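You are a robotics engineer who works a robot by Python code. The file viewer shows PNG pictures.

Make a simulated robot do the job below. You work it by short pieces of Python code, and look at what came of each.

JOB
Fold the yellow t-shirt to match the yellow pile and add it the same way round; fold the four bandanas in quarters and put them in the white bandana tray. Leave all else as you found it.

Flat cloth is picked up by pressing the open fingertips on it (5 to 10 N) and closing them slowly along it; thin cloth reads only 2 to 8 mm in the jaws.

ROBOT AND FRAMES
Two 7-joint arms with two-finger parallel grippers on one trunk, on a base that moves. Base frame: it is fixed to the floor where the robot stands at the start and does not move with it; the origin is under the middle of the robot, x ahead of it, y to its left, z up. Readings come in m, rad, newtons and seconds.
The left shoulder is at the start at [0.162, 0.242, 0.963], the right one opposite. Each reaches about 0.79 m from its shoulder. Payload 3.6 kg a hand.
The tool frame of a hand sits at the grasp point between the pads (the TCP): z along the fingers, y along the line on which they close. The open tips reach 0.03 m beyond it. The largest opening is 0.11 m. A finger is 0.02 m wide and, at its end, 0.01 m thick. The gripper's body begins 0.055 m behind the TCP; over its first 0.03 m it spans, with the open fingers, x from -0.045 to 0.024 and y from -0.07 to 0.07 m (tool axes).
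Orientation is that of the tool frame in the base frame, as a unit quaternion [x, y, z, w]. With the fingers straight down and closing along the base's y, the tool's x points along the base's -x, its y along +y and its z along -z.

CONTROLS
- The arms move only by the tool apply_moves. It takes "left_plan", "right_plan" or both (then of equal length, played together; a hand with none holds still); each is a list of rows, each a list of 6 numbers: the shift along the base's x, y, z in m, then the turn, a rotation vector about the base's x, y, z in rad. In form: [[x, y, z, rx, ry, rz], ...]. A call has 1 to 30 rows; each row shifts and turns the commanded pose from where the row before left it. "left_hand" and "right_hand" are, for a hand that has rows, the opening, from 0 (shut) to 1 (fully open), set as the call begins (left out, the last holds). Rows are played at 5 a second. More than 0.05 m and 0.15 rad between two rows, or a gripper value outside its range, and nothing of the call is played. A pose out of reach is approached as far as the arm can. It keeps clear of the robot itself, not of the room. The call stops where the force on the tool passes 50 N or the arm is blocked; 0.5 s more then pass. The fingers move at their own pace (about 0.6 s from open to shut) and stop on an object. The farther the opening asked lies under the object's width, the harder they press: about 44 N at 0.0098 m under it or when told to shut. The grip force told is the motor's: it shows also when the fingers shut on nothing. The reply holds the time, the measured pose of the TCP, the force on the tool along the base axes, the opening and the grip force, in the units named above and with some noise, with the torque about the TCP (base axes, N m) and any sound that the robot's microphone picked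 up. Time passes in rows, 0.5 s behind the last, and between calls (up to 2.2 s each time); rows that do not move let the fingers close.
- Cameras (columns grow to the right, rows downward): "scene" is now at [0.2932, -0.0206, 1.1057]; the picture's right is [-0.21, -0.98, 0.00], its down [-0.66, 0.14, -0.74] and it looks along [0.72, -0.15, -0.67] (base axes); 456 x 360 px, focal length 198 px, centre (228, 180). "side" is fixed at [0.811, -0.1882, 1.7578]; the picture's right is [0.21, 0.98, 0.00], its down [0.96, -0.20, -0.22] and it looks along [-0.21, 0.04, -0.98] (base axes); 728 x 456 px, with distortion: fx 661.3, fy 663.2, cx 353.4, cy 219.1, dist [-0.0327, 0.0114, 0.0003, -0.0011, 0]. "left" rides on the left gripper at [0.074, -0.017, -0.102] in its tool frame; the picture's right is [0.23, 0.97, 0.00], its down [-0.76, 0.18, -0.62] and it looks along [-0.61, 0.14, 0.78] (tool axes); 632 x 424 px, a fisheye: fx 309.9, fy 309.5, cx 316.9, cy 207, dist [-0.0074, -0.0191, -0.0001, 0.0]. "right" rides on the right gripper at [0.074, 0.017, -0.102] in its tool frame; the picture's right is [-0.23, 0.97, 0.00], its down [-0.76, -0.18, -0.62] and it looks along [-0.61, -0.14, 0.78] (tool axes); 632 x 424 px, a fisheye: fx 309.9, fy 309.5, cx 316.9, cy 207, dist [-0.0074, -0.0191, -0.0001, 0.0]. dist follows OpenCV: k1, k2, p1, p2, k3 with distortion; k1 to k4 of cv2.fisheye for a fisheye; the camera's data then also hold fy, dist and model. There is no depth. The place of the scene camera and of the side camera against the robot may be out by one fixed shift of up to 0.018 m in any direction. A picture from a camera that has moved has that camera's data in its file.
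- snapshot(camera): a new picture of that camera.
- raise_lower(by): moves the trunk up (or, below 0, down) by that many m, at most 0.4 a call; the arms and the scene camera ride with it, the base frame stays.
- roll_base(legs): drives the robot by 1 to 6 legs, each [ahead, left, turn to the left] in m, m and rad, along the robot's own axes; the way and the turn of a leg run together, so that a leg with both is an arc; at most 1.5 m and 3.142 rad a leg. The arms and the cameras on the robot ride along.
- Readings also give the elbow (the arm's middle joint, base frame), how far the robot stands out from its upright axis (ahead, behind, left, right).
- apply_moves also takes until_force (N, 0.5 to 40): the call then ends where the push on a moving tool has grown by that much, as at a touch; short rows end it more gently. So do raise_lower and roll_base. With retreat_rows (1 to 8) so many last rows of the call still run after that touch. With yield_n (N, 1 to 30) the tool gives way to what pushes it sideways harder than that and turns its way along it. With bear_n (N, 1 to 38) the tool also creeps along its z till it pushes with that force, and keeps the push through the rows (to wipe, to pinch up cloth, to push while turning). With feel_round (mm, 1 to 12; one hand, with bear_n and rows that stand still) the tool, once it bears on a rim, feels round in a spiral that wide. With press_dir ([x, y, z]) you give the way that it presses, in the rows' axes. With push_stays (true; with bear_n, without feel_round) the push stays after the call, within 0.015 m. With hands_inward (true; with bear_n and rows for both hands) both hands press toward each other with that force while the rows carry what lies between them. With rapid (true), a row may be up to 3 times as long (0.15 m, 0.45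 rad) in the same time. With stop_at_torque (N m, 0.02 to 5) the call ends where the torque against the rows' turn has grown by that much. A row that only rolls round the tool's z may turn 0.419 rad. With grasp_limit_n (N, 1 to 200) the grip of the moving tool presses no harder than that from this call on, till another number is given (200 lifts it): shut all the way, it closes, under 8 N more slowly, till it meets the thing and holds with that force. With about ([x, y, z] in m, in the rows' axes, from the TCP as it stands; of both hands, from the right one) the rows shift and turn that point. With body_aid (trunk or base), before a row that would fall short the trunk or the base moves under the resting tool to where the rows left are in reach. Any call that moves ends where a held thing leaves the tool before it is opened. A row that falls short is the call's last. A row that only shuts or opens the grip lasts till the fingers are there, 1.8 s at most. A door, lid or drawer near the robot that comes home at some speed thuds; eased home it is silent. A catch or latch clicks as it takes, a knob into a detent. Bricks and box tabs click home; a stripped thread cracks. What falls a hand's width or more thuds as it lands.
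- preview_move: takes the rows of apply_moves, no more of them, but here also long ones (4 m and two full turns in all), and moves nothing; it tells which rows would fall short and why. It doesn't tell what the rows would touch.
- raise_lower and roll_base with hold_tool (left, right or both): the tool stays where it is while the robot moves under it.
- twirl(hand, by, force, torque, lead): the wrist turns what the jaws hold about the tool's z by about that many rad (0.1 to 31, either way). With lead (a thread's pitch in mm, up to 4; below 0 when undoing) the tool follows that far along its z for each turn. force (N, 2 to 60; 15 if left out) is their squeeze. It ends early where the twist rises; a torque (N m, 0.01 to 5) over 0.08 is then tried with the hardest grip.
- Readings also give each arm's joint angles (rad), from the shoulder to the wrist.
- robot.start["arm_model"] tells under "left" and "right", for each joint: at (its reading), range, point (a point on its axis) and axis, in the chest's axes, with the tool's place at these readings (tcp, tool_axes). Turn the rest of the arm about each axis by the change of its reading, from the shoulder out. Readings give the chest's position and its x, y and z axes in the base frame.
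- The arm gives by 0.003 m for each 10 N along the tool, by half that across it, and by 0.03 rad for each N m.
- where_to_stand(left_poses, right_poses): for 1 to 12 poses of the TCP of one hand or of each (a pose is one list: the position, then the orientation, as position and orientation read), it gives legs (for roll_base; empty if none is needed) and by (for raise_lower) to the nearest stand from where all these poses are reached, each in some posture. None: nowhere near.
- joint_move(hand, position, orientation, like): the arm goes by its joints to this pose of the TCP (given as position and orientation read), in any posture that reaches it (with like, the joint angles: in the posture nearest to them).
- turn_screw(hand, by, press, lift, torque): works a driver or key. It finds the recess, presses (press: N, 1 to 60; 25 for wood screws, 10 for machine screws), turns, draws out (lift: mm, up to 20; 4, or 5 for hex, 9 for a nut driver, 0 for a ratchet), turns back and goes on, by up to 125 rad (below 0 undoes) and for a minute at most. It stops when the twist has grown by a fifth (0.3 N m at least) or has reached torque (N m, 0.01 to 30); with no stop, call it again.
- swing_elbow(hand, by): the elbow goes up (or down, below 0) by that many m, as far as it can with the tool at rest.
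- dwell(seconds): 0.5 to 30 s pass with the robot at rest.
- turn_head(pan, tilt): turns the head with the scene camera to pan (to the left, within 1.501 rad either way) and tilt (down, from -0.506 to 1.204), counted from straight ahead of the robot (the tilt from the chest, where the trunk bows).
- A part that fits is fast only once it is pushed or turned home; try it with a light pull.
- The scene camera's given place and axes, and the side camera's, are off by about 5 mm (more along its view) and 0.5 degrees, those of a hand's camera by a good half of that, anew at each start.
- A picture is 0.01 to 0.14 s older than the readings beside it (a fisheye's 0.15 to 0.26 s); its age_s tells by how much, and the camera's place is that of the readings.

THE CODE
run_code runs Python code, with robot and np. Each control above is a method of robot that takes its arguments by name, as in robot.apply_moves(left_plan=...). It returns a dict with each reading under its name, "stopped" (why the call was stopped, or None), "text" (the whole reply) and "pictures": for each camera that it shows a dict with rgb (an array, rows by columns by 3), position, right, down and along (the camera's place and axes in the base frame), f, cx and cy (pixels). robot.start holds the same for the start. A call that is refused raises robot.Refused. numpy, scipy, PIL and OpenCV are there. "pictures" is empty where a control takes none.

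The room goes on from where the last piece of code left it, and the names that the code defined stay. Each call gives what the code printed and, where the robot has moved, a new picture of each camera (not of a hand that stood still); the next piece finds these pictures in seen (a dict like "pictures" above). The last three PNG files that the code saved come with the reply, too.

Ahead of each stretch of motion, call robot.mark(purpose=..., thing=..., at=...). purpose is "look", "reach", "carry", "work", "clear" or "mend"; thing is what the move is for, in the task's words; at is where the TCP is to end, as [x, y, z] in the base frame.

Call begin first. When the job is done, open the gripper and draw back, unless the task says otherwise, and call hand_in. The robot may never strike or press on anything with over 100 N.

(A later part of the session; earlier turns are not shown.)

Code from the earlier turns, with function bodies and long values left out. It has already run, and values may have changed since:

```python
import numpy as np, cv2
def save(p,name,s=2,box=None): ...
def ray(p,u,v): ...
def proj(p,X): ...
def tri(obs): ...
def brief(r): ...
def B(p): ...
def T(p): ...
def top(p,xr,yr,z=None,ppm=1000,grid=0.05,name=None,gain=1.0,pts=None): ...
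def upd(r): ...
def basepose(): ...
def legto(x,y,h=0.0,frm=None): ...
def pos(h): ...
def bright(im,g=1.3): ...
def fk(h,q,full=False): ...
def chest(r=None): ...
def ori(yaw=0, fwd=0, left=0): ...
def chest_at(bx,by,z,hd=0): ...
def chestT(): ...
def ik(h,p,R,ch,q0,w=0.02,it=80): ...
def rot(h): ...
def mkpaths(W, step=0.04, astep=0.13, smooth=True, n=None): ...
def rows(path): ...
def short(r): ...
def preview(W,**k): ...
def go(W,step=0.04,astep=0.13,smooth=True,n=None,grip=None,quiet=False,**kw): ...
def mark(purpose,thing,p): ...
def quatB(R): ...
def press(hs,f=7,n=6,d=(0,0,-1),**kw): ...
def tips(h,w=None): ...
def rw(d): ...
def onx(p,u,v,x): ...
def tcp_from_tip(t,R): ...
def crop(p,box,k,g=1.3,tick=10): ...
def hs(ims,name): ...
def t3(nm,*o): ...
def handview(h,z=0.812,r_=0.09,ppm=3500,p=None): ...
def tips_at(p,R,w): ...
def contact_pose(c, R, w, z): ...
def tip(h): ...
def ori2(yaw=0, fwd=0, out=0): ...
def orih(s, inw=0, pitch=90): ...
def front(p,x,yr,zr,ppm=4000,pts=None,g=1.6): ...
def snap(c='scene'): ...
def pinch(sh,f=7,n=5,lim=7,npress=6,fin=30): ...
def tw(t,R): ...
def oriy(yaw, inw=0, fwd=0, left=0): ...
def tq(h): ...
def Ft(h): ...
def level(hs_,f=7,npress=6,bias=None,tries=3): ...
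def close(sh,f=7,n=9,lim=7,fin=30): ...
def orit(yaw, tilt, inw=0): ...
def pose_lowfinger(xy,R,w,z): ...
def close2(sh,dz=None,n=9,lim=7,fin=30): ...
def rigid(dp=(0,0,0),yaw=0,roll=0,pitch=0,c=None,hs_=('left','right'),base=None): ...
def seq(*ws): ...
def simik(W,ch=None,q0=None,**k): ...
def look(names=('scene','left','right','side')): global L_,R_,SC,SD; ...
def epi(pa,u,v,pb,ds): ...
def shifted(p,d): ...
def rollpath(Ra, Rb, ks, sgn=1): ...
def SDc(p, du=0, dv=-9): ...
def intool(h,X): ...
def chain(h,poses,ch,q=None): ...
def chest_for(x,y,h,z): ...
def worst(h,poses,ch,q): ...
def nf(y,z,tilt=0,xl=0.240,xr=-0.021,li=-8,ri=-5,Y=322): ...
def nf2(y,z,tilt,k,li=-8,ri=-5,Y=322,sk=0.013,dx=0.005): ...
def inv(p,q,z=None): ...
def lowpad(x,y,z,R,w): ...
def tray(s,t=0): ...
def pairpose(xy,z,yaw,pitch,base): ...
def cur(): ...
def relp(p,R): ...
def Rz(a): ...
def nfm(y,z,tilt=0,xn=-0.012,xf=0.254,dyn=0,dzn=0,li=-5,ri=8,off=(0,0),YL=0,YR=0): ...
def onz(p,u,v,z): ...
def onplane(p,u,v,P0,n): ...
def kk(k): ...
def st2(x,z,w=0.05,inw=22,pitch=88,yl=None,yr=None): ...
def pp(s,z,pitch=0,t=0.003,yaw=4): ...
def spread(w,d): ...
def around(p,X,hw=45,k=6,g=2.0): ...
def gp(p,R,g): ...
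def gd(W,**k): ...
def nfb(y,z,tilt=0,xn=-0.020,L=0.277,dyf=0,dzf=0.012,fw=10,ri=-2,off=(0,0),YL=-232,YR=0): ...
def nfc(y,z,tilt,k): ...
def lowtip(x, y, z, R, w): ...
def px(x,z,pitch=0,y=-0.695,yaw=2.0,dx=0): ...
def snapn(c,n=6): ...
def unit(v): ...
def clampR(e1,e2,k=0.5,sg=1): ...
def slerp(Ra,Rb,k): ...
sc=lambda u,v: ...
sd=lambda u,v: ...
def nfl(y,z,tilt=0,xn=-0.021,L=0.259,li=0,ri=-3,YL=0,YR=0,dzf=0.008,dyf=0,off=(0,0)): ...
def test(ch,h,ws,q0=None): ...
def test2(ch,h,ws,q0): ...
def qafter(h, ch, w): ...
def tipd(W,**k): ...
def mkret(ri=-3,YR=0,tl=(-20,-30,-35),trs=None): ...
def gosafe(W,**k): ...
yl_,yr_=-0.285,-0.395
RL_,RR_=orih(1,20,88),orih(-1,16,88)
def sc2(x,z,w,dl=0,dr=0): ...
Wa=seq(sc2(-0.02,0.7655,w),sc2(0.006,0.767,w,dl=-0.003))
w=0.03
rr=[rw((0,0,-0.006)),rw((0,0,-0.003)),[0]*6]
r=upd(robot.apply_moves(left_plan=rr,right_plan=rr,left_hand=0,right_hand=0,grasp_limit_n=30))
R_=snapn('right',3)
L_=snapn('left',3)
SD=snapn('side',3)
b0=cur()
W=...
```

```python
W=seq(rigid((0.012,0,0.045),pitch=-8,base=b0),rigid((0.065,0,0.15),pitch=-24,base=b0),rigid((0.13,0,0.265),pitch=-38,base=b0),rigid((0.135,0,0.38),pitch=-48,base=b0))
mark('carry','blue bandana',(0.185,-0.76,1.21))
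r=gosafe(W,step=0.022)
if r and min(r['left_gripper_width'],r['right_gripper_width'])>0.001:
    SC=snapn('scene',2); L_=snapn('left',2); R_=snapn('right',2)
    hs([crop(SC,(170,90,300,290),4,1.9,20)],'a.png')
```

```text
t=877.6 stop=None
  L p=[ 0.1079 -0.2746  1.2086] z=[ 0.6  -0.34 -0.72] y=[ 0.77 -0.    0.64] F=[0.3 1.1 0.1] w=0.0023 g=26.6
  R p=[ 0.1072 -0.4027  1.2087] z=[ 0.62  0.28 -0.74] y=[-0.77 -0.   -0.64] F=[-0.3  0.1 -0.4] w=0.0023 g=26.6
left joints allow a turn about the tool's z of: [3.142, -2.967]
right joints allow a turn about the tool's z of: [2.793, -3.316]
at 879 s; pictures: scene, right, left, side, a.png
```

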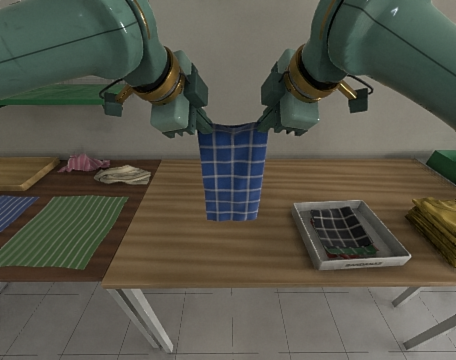

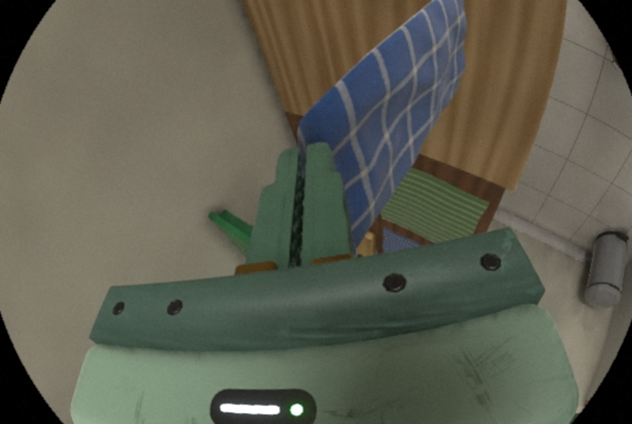

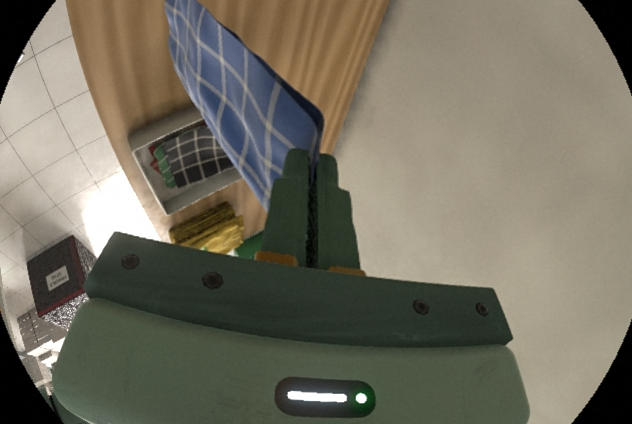

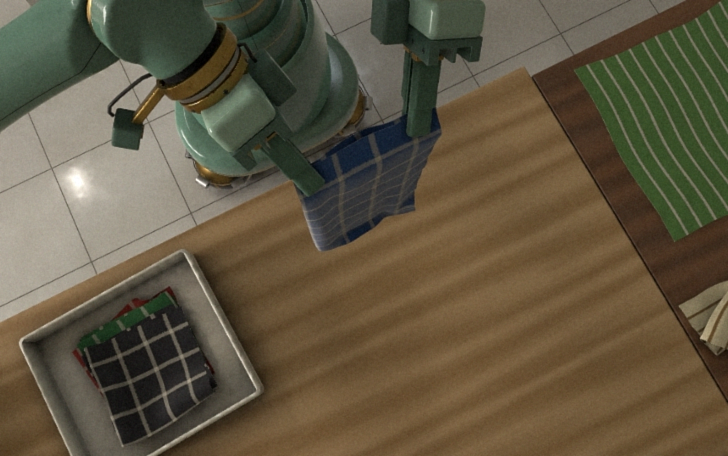

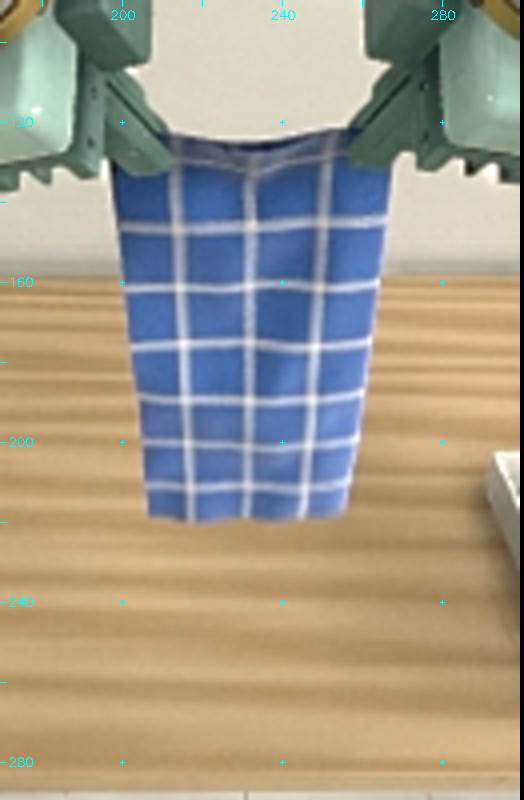

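```python
mark('carry','blue bandana',(0.175,-0.757,1.209))
r=upd(robot.roll_base(legs=[legto(-0.37,-0.693,0.0)])); short(r); print(basepose())
b1=cur(); y0=np.degrees(basepose()[2])
SC=snapn('scene',2); L_=snapn('left',2); R_=snapn('right',2); SD=snapn('side',2)
hs([crop(SC,(150,90,320,310),4,1.9,20),top(SD,(0.0,0.35),(-0.87,-0.52),z=0.835,ppm=1600,gain=1.8)],'a.png')
print(tip('left'),tip('right'))
```

```text
t=881.1 stop=None
  L p=[ 0.1743 -0.6357  1.2081] z=[ 0.61 -0.34 -0.72] y=[0.76 0.   0.65] F=[0.1 1.3 0.3] w=0.0023 g=26.7
  R p=[ 0.1749 -0.7639  1.2083] z=[ 0.62  0.28 -0.74] y=[-0.77 -0.01 -0.64] F=[-0.9  0.5 -0.4] w=0.0023 g=26.4
[-0.3706 -0.7014  0.0053]
[ 0.1925 -0.6459  1.1866] [ 0.1934 -0.7555  1.1862]
at 882 s; pictures: scene, right, left, side, a.png
```

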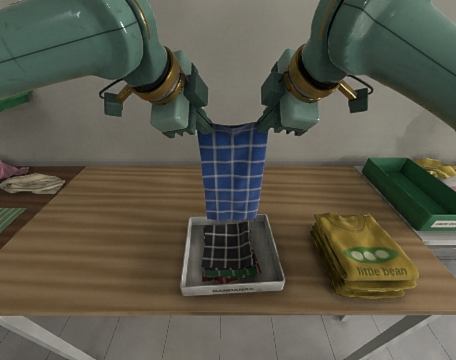

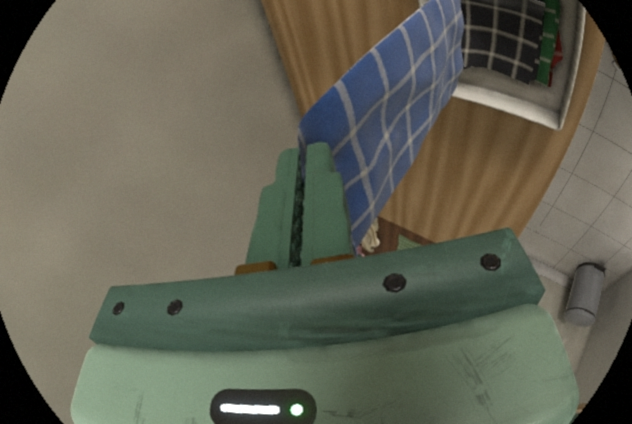

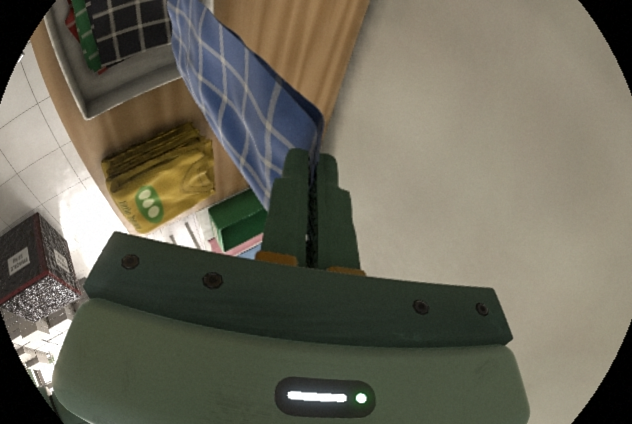

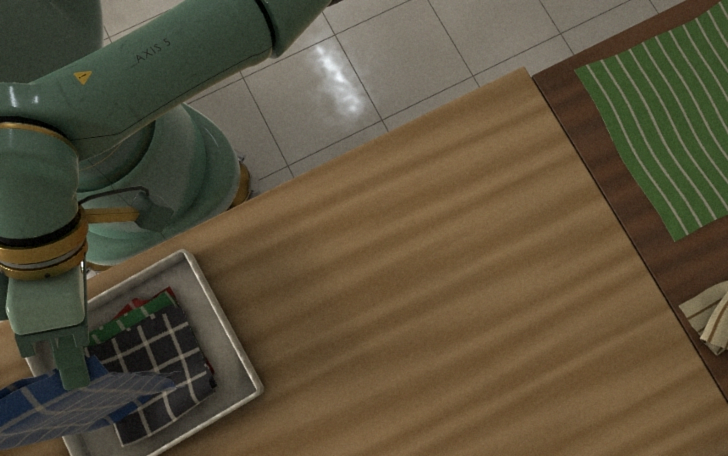

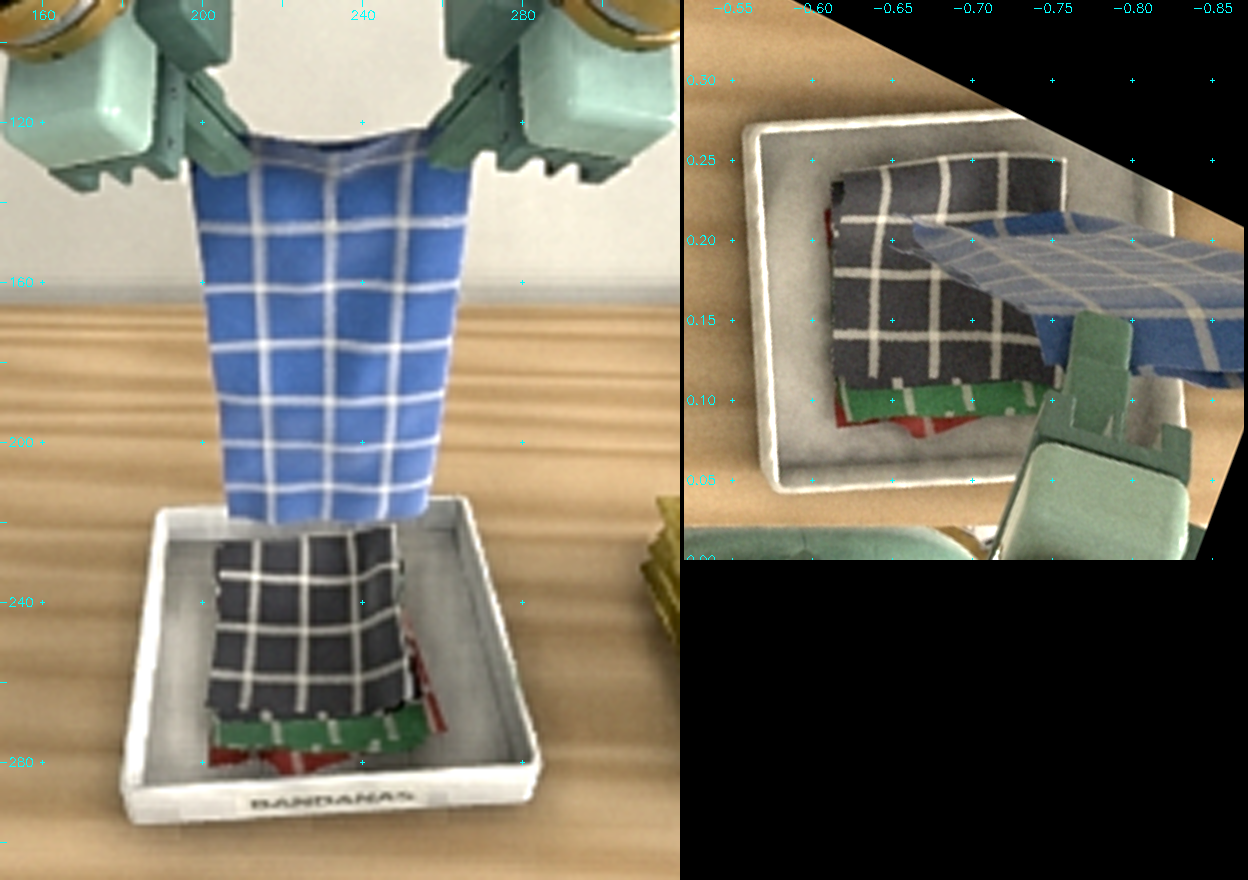

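```python
t3('black near-left',(SC,201.5,268),(SD,181,305)); t3('black far-left',(SC,204,225.5),(SD,215.5,384))
t3('black far-right',(SC,248,221),(SD,124,445))
Y=-0.690
W=seq(px(0.125,1.172,-30,y=Y),px(0.082,1.135,-31,y=Y))
lay=[px(0.089,1.114,-30,y=Y),px(0.18,1.039,-28,y=Y),px(0.268,0.967,-26,y=Y)]
ret=[px(0.22,0.969,-19,y=Y),px(0.165,0.935,-12,y=Y),px(0.136,0.889,-7,y=Y),px(0.125,0.853,-5,y=Y)]
preview({h:W[h]+seq(*lay,*ret)[h] for h in W},step=0.02)
mark('carry','blue bandana',W['right'][-1][0])
r=gosafe(W,step=0.012,astep=0.06)
r=upd(robot.dwell(seconds=2.0))
SC=snapn('scene',2); L_=snapn('left',2); R_=snapn('right',2); SD=snapn('side',2)
hs([crop(SC,(150,130,320,320),4,1.9,20),crop(SD,(20,240,280,456),3,1.9,20)],'a.png')
hs([crop(L_,(170,0,400,200),4,1.9,20),crop(R_,(240,0,470,200),4,1.9,20)],'b.png')
```

```text
black near-left [ 0.1105 -0.6172  0.8094] [0.0012, 0.0012]
black far-left [ 0.2351 -0.6131  0.8414] [0.0019, 0.0019]
black far-right [ 0.2519 -0.7548  0.844 ] [0.0029, 0.0029]
rows 31 every row is in reach
t=885.0 stop=None
  L p=[ 0.0751 -0.626   1.1624] z=[ 0.16 -0.35 -0.92] y=[0.99 0.04 0.16] F=[0.4 0.6 0.6] w=0.0023 g=26.1
  R p=[ 0.0801 -0.7542  1.1639] z=[ 0.14  0.28 -0.95] y=[-0.99 -0.04 -0.16] F=[-0.4  0.  -0.5] w=0.0023 g=26.7
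left joints allow a turn about the tool's z of: [4.014, -3.491]
right joints allow a turn about the tool's z of: [3.491, -4.014]
at 887 s; pictures: scene, right, left, side, a.png, b.png
```

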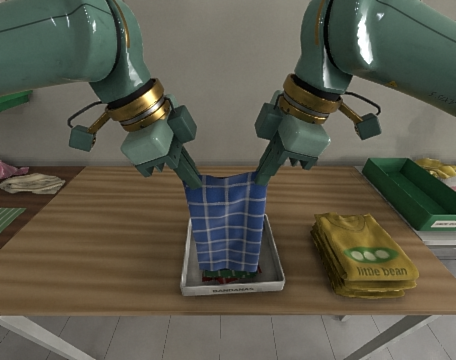

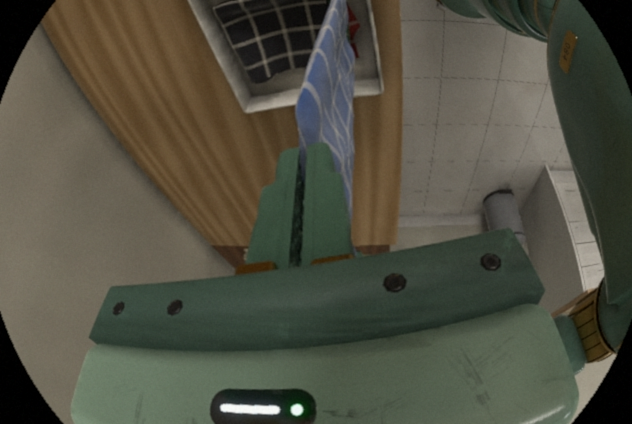

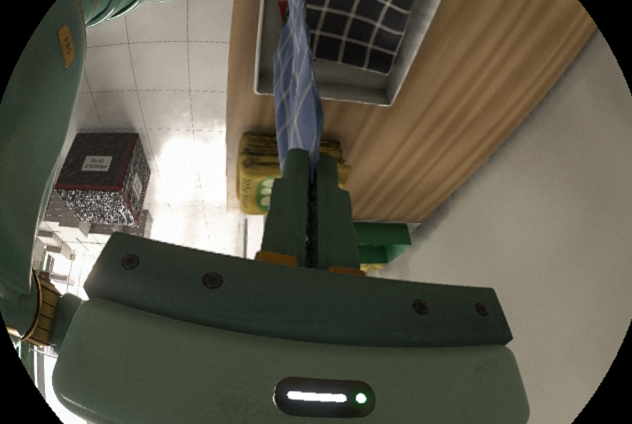

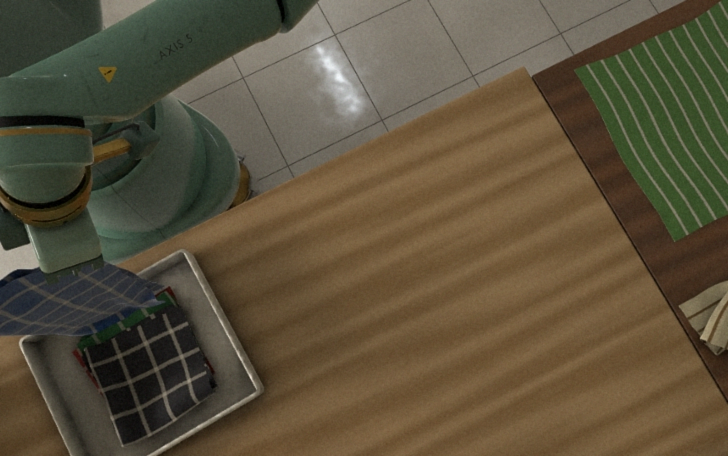

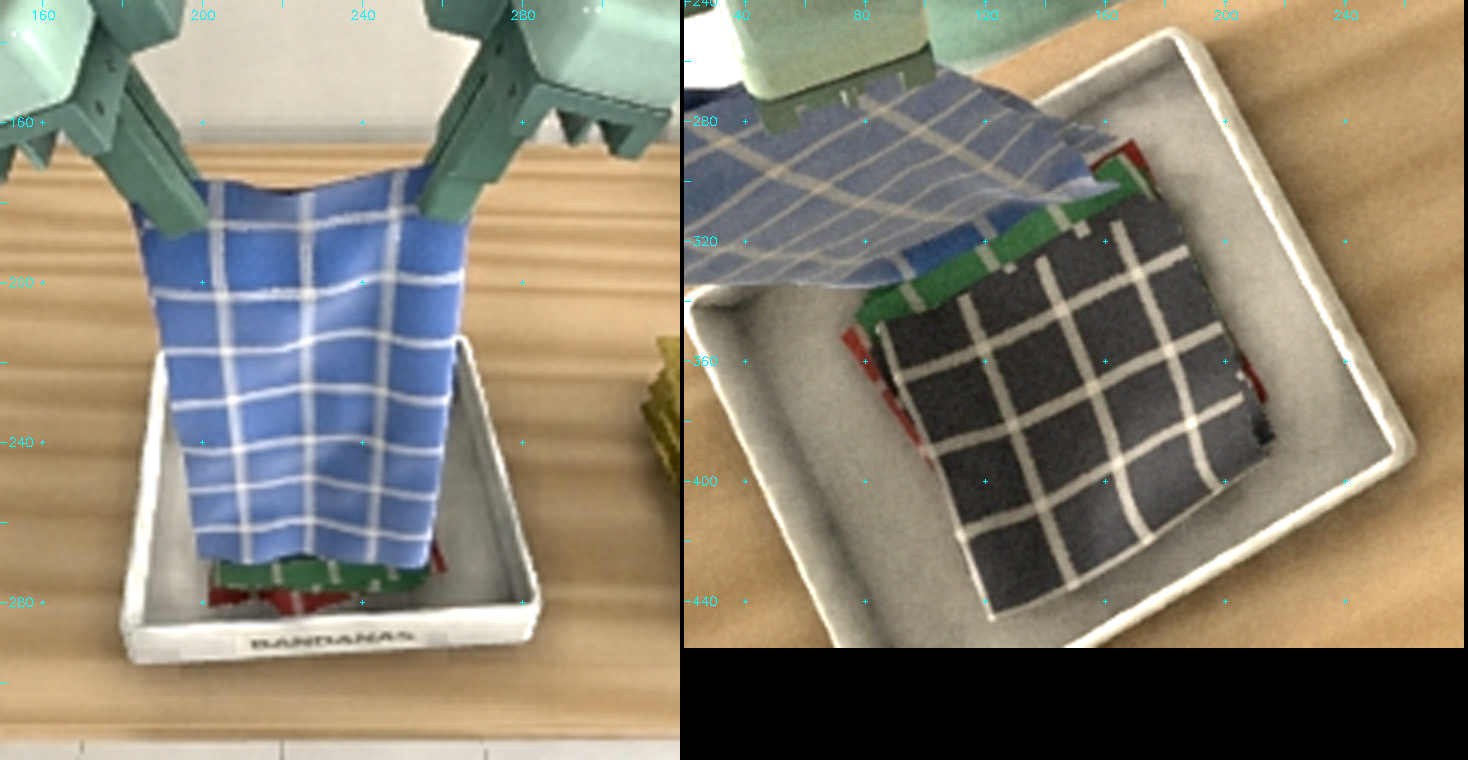

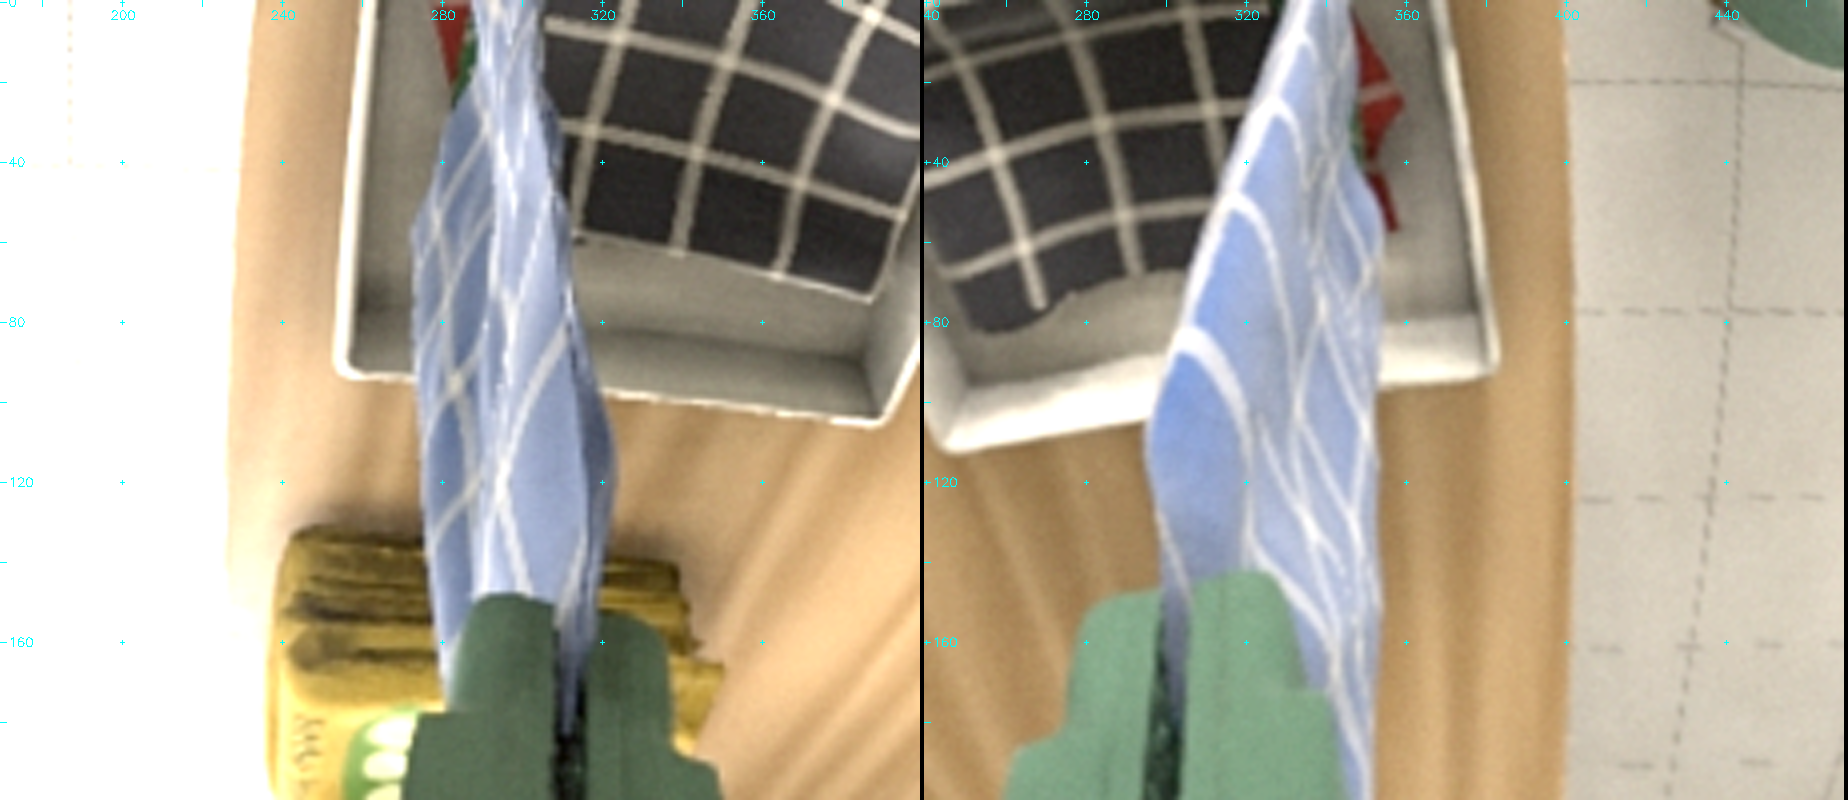

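```python
t3('blue near layer L',(SC,199,268.5),(SD,161,285)); t3('blue far layer L',(SC,200,264),(SD,165,301))
t3('blue R',(SC,257,271),(L_,273,56))
t3('black line1 R end',(L_,314,59),(SD,90,367)); t3('black line2 R end',(L_,339,63),(SD,101,391)); t3('black line3 R',(L_,364,68.5),(SD,111,419)); t3('black far R',(L_,387,74),(SD,122,445))
t3('black line2 L end',(R_,293,67),(SD,200,348)); t3('black line3 L end',(R_,268,77),(SD,206,372))
t3('x a',(L_,318,32),(SD,123,353)); t3('x b',(L_,344,38),(SD,130,379)); t3('x c',(L_,370,45),(SD,139,409))
```

```text
blue near layer L [ 0.0825 -0.6195  0.8595] [0.0005, 0.0005]
blue far layer L [ 0.1016 -0.6222  0.8501] [0.0038, 0.0038]
blue R [ 0.0779 -0.7645  0.8499] [0.0042, 0.0042]
black line1 R end [ 0.1356 -0.7566  0.8439] [0.0031, 0.0031]
black line2 R end [ 0.1721 -0.7544  0.8462] [0.0029, 0.0029]
black line3 R [ 0.2119 -0.7563  0.845 ] [0.0023, 0.0023]
black far R [ 0.2493 -0.7552  0.8474] [0.0023, 0.0023]
black line2 L end [ 0.1754 -0.6182  0.7989] [0.0008, 0.0008]
black line3 L end [ 0.2121 -0.6196  0.8232] [0.0006, 0.0006]
x a [ 0.1343 -0.7174  0.8249] [0.0058, 0.0058]
x b [ 0.1724 -0.7205  0.8253] [0.0037, 0.0037]
x c [ 0.215  -0.7253  0.8215] [0.0026, 0.0026]
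at 887 s; pictures: none, as the robot has not moved
```

```python
Y=-0.688
W=seq(px(0.086,1.109,-30,y=Y),px(0.178,1.035,-28,y=Y),px(0.265,0.964,-26,y=Y))
mark('work','blue bandana',W['right'][-1][0])
r=gosafe(W,step=0.013,astep=0.06)
SC=snapn('scene',2); L_=snapn('left',2); R_=snapn('right',2); SD=snapn('side',2)
hs([crop(SC,(160,170,310,310),5,1.9,20),crop(SD,(20,240,280,456),3,1.9,20)],'a.png')
hs([crop(L_,(110,0,400,220),3,1.9,20),crop(R_,(240,0,530,220),3,1.9,20)],'b.png')
```

```text
t=891.9 stop=None
  L p=[ 0.2553 -0.6226  0.9909] z=[ 0.25 -0.34 -0.91] y=[0.97 0.04 0.25] F=[0.1 0.8 0.3] w=0.0023 g=26.4
  R p=[ 0.2606 -0.751   0.9929] z=[ 0.22  0.28 -0.93] y=[-0.97 -0.04 -0.24] F=[-0.4  0.3 -0.1] w=0.0023 g=26.6
left joints allow a turn about the tool's z of: [2.618, -3.84]
right joints allow a turn about the tool's z of: [3.316, -2.618]
at 892 s; pictures: scene, right, left, side, a.png, b.png
```

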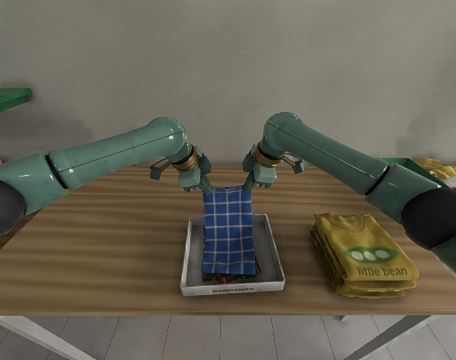

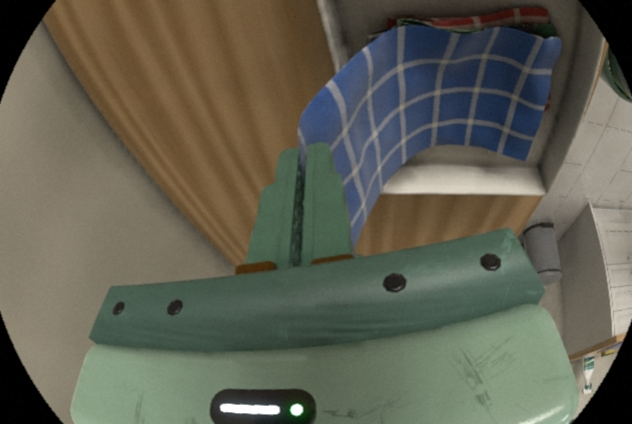

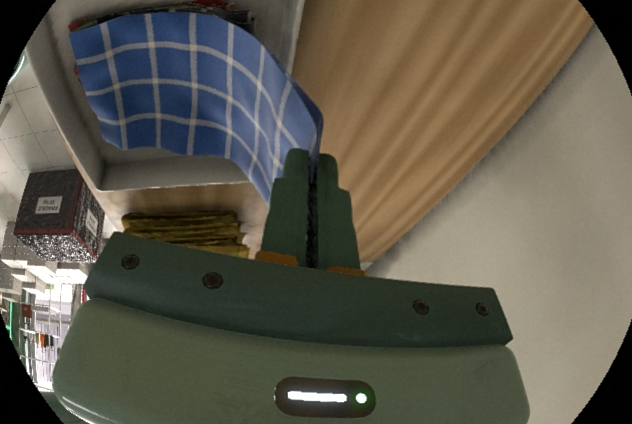

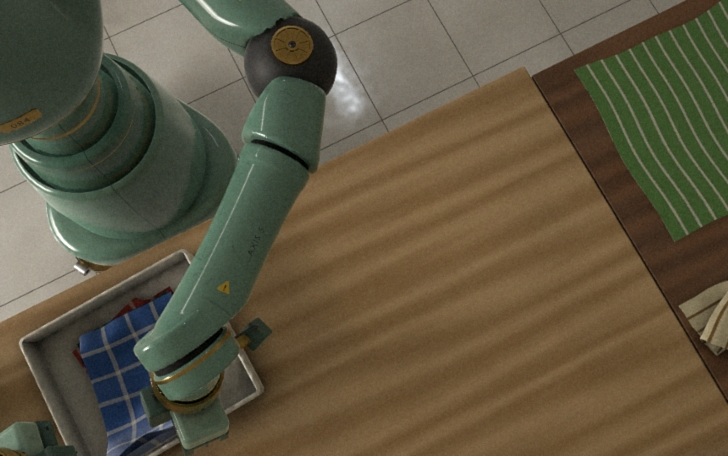

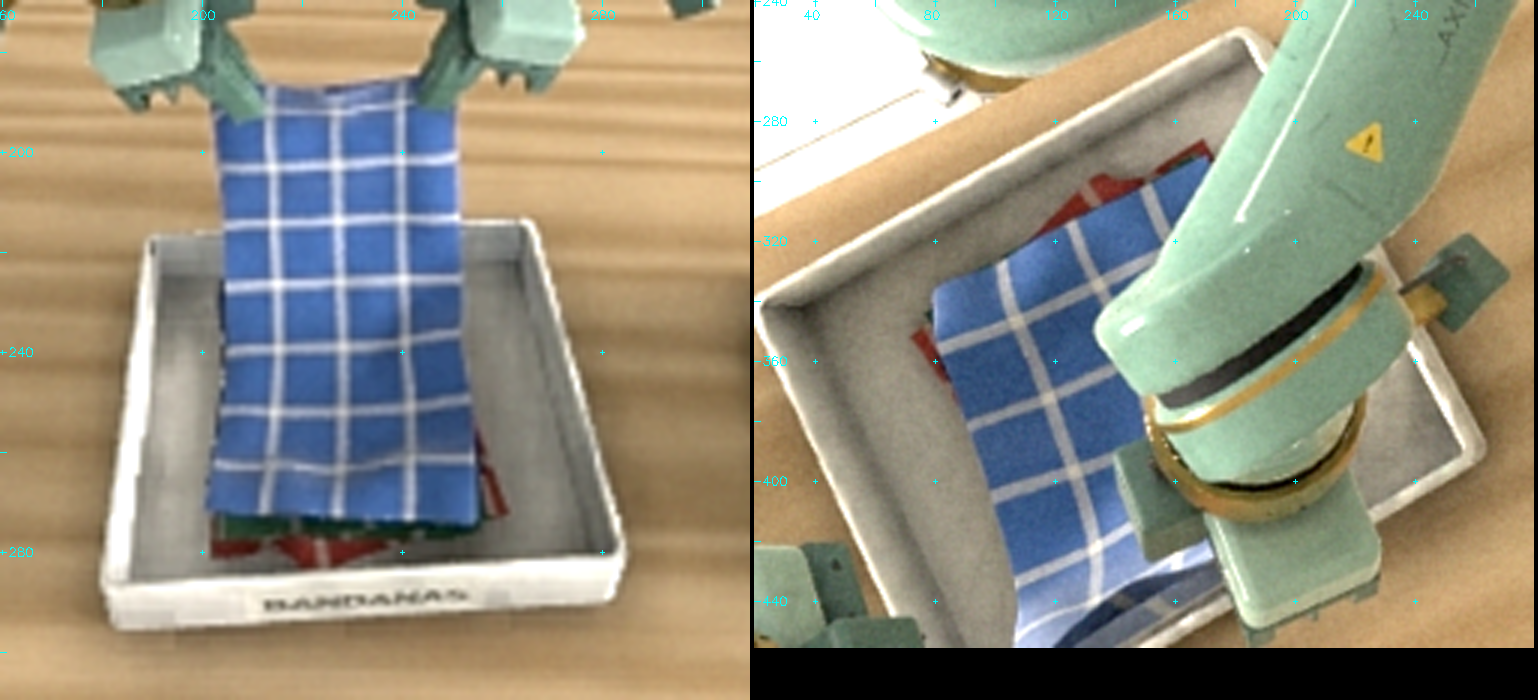

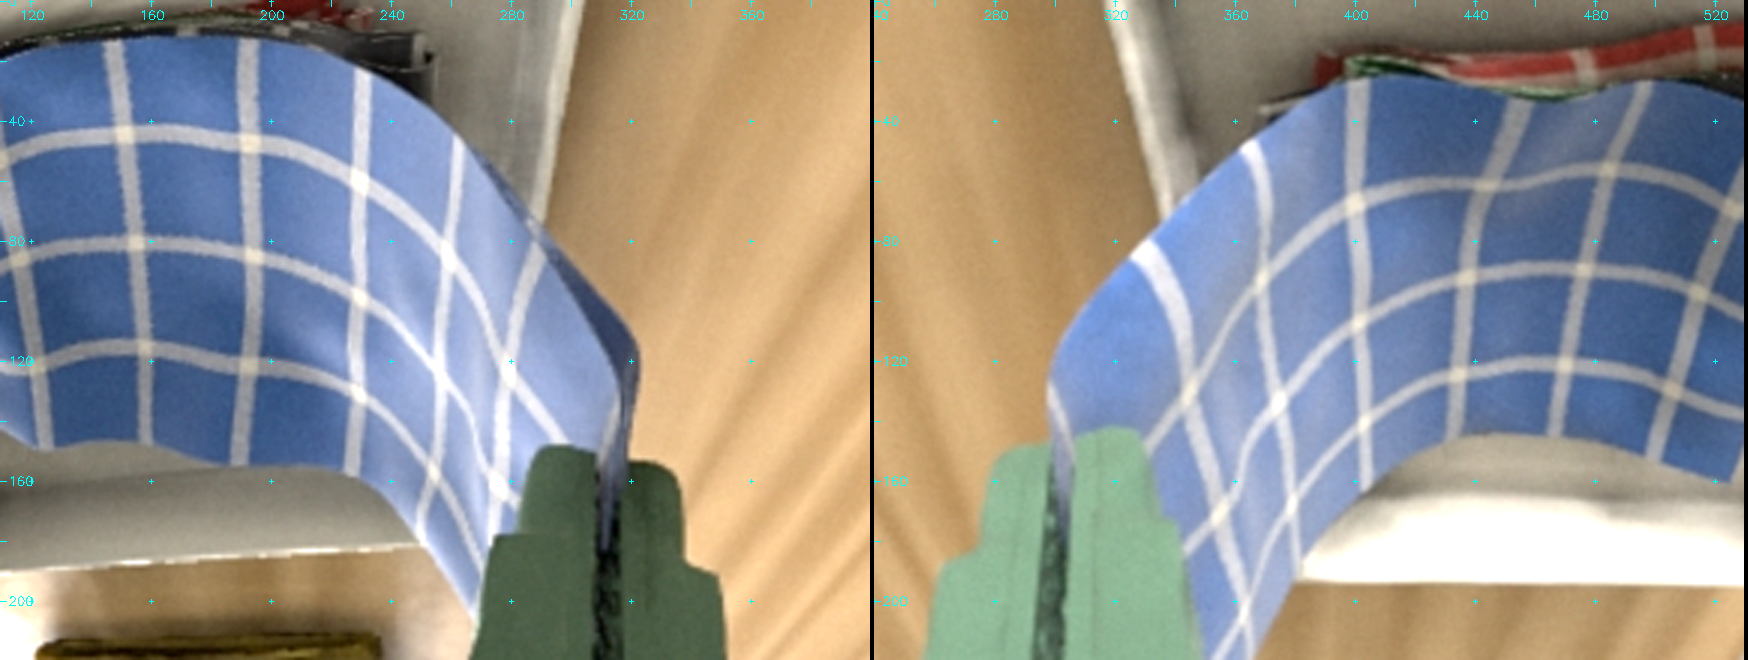

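```python
hs([crop(L_,(55,10,135,165),5,2.2,10),crop(R_,(500,15,580,175),5,2.2,10)],'a.png')
t3('left corner',(SC,201,272.5),(L_,71,32),(R_,526,160))
t3('right corner',(SC,254.5,274),(SD,79,336),(R_,560,38))
t3('edge l1',(SC,213,272.5),(SD,151,301)); t3('edge l2',(SC,227,273),(SD,126,314)); t3('edge l3',(SC,241.5,273.5),(SD,102,327))
t3('mid line L',(L_,230,23),(R_,403,163)); t3('mid line R',(L_,227,158),(R_,400,26))
t3('mid x',(L_,229,99),(R_,401,107)); t3('l3 x',(L_,194,85),(R_,437,91)); t3('l2 x',(L_,155,80),(R_,476,89));t3('l1 x',(L_,116,86),(R_,514,97))
```

```text
left corner [ 0.0838 -0.6226  0.8378] [0.0007, 0.0043, 0.0039]
right corner [ 0.0844 -0.7614  0.8283] [0.0016, 0.0056, 0.005]
edge l1 [ 0.0894 -0.6507  0.8247] [0.002, 0.002]
edge l2 [ 0.0895 -0.689   0.8231] [0.0012, 0.0012]
edge l3 [ 0.0901 -0.7278  0.8194] [0.0015, 0.0015]
mid line L [ 0.2194 -0.6194  0.8518] [0.0017, 0.0017]
mid line R [ 0.2234 -0.7664  0.8568] [0.003, 0.003]
mid x [ 0.2232 -0.6909  0.8533] [0.0023, 0.0023]
l3 x [ 0.1907 -0.6937  0.8308] [0.0027, 0.0027]
l2 x [ 0.1524 -0.6934  0.8221] [0.0027, 0.0027]
l1 x [ 0.1145 -0.6931  0.8277] [0.0024, 0.0024]
at 892 s; pictures: a.png
```

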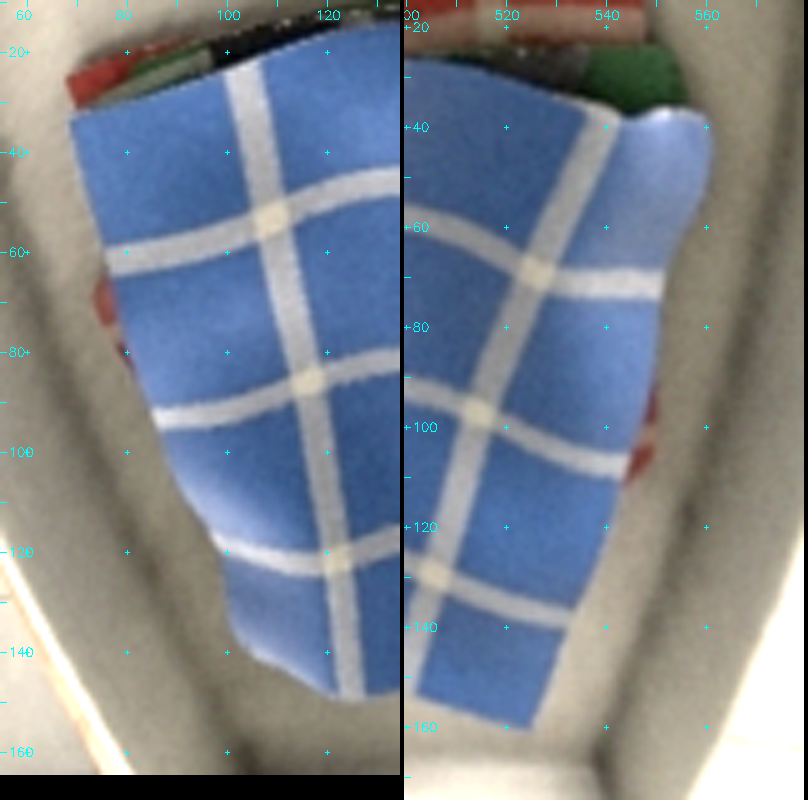

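```python
Y=-0.690
W=seq(px(0.205,0.968,-19,y=Y,yaw=1.0),px(0.148,0.934,-12,y=Y,yaw=0.8),px(0.119,0.889,-7,y=Y,yaw=0.5),px(0.107,0.854,-5,y=Y,yaw=0.5))
mark('work','blue bandana',W['right'][-1][0])
r=gosafe(W,step=0.012,astep=0.06)
SC=snapn('scene',2); L_=snapn('left',2); R_=snapn('right',2); SD=snapn('side',2)
hs([crop(SC,(160,190,310,320),5,1.9,20),top(SD,(0.0,0.35),(-0.87,-0.52),z=0.845,ppm=1800,gain=1.8)],'a.png')
hs([crop(L_,(220,10,500,250),3,1.9,20),crop(R_,(130,10,410,250),3,1.9,20)],'b.png')
print(tip('left'),tip('right'))
```

```text
t=896.4 stop=None
  L p=[ 0.0892 -0.6252  0.8773] z=[ 0.54 -0.34 -0.77] y=[0.82 0.   0.57] F=[0.1 1.  0.4] w=0.0023 g=26.8
  R p=[ 0.0908 -0.7531  0.8778] z=[ 0.55  0.28 -0.79] y=[-0.82 -0.01 -0.58] F=[-0.8  0.4 -0.1] w=0.0023 g=26.7
left joints allow a turn about the tool's z of: [4.189, -3.665]
right joints allow a turn about the tool's z of: [3.665, -4.189]
[ 0.1054 -0.6355  0.8543] [ 0.1074 -0.7448  0.8542]
at 896 s; pictures: scene, right, left, side, a.png, b.png
```

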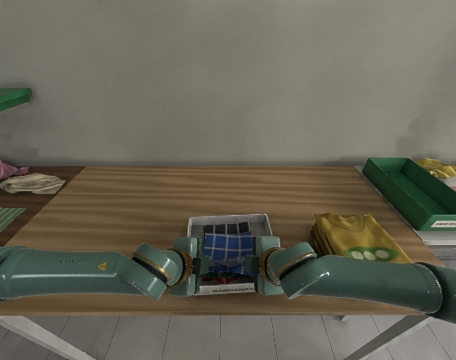

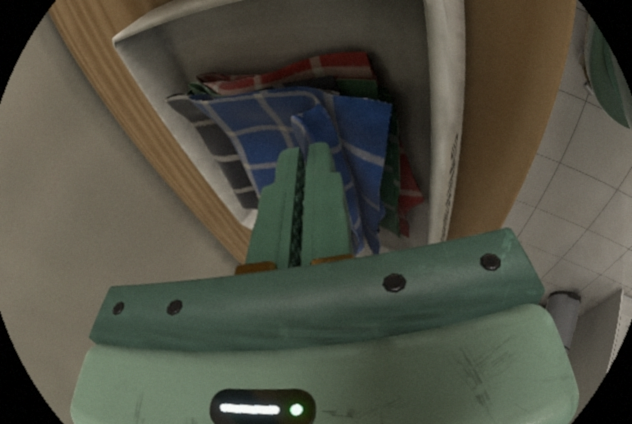

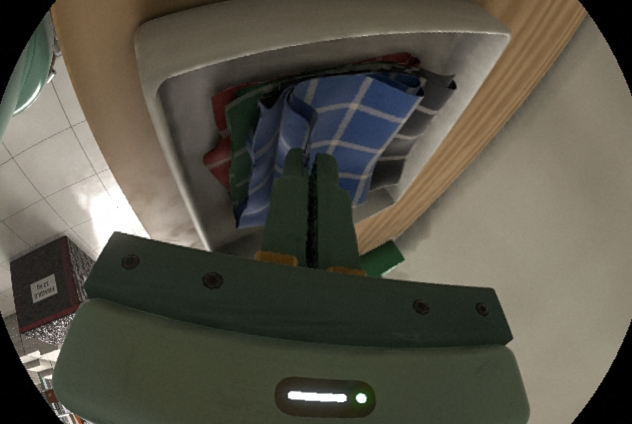

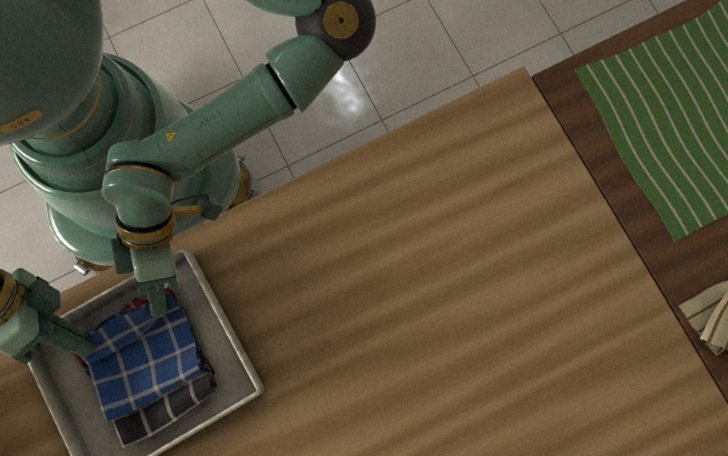

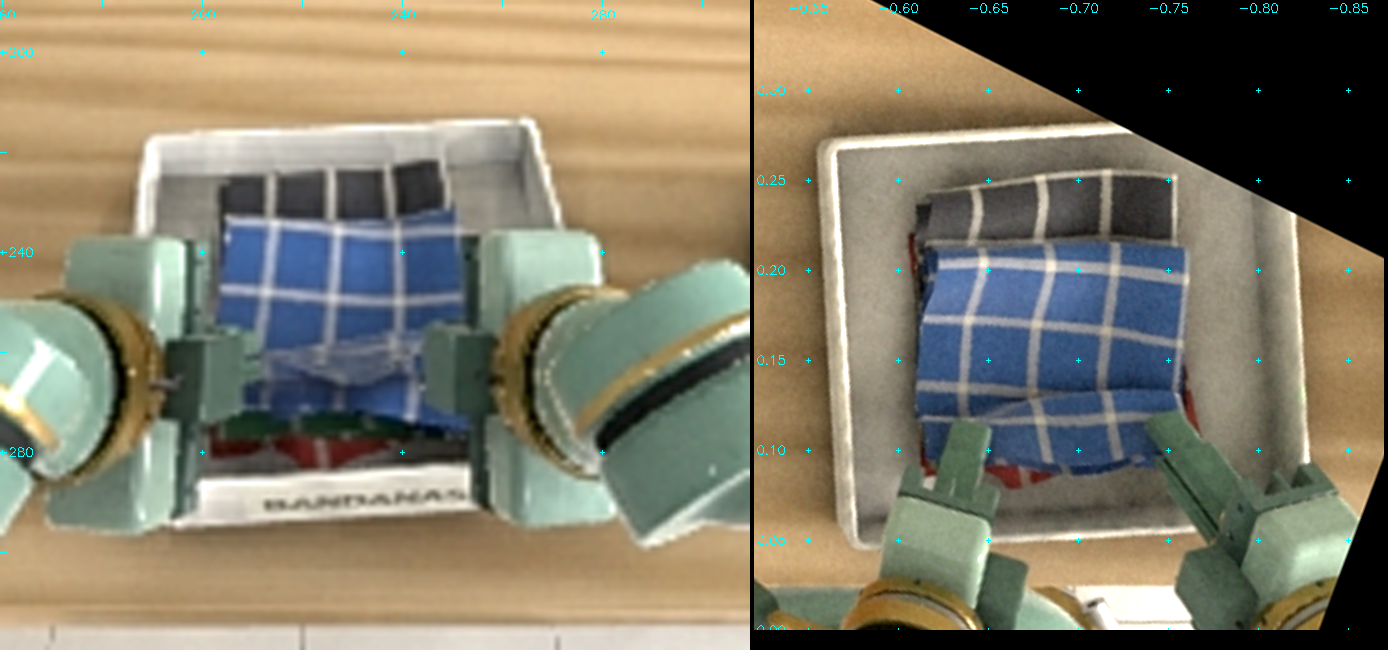

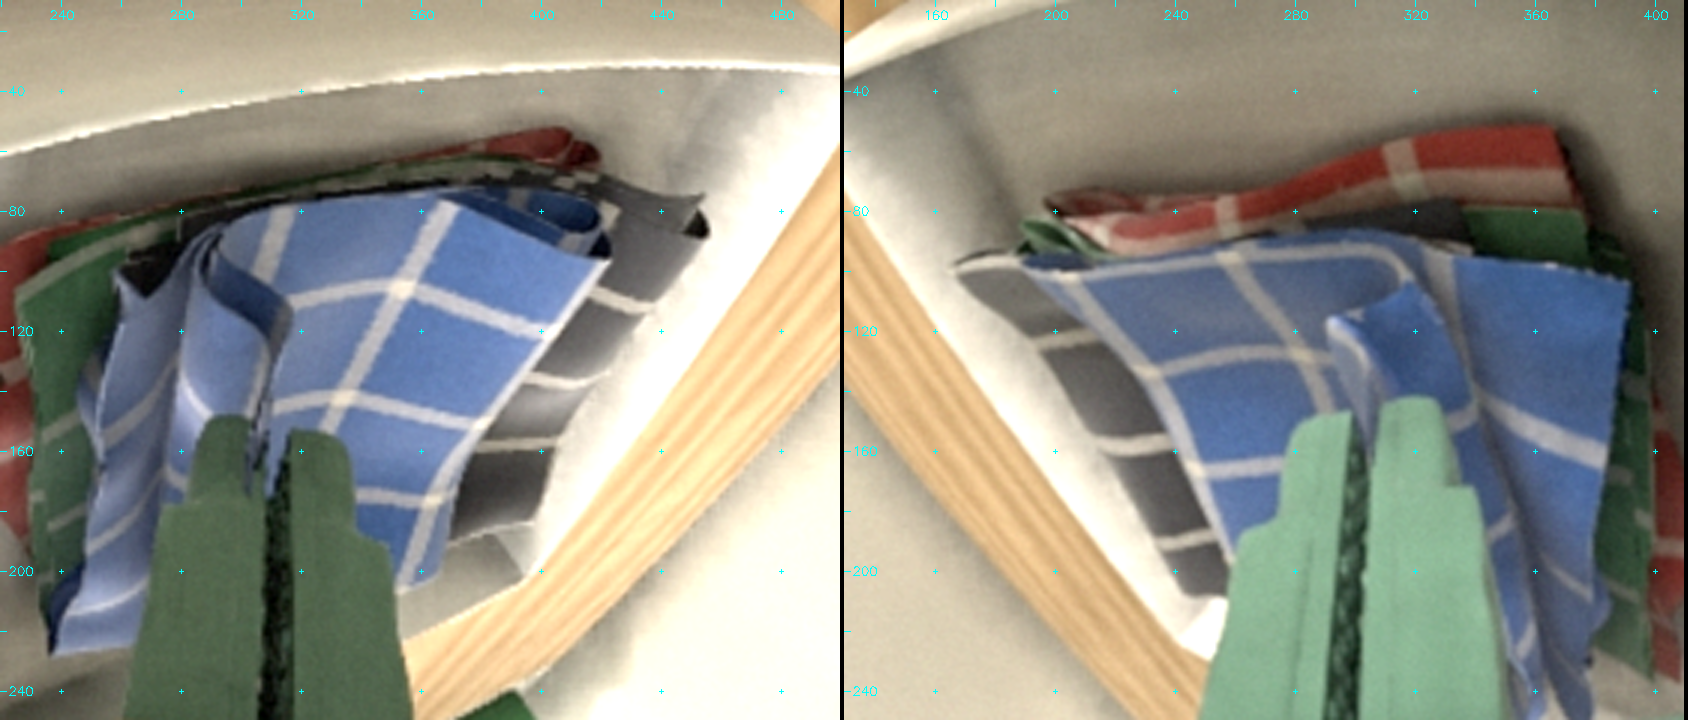

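```python
hs([crop(SD,(70,280,230,456),6,2.0,10)],'a.png')
hs([crop(L_,(240,55,440,200),4,2.2,10),crop(R_,(170,65,400,200),4,2.2,10)],'b.png')
hs([crop(SC,(195,215,265,290),12,2.0,10)],'c.png')
```

```text
at 896 s; pictures: a.png, b.png, c.png
```

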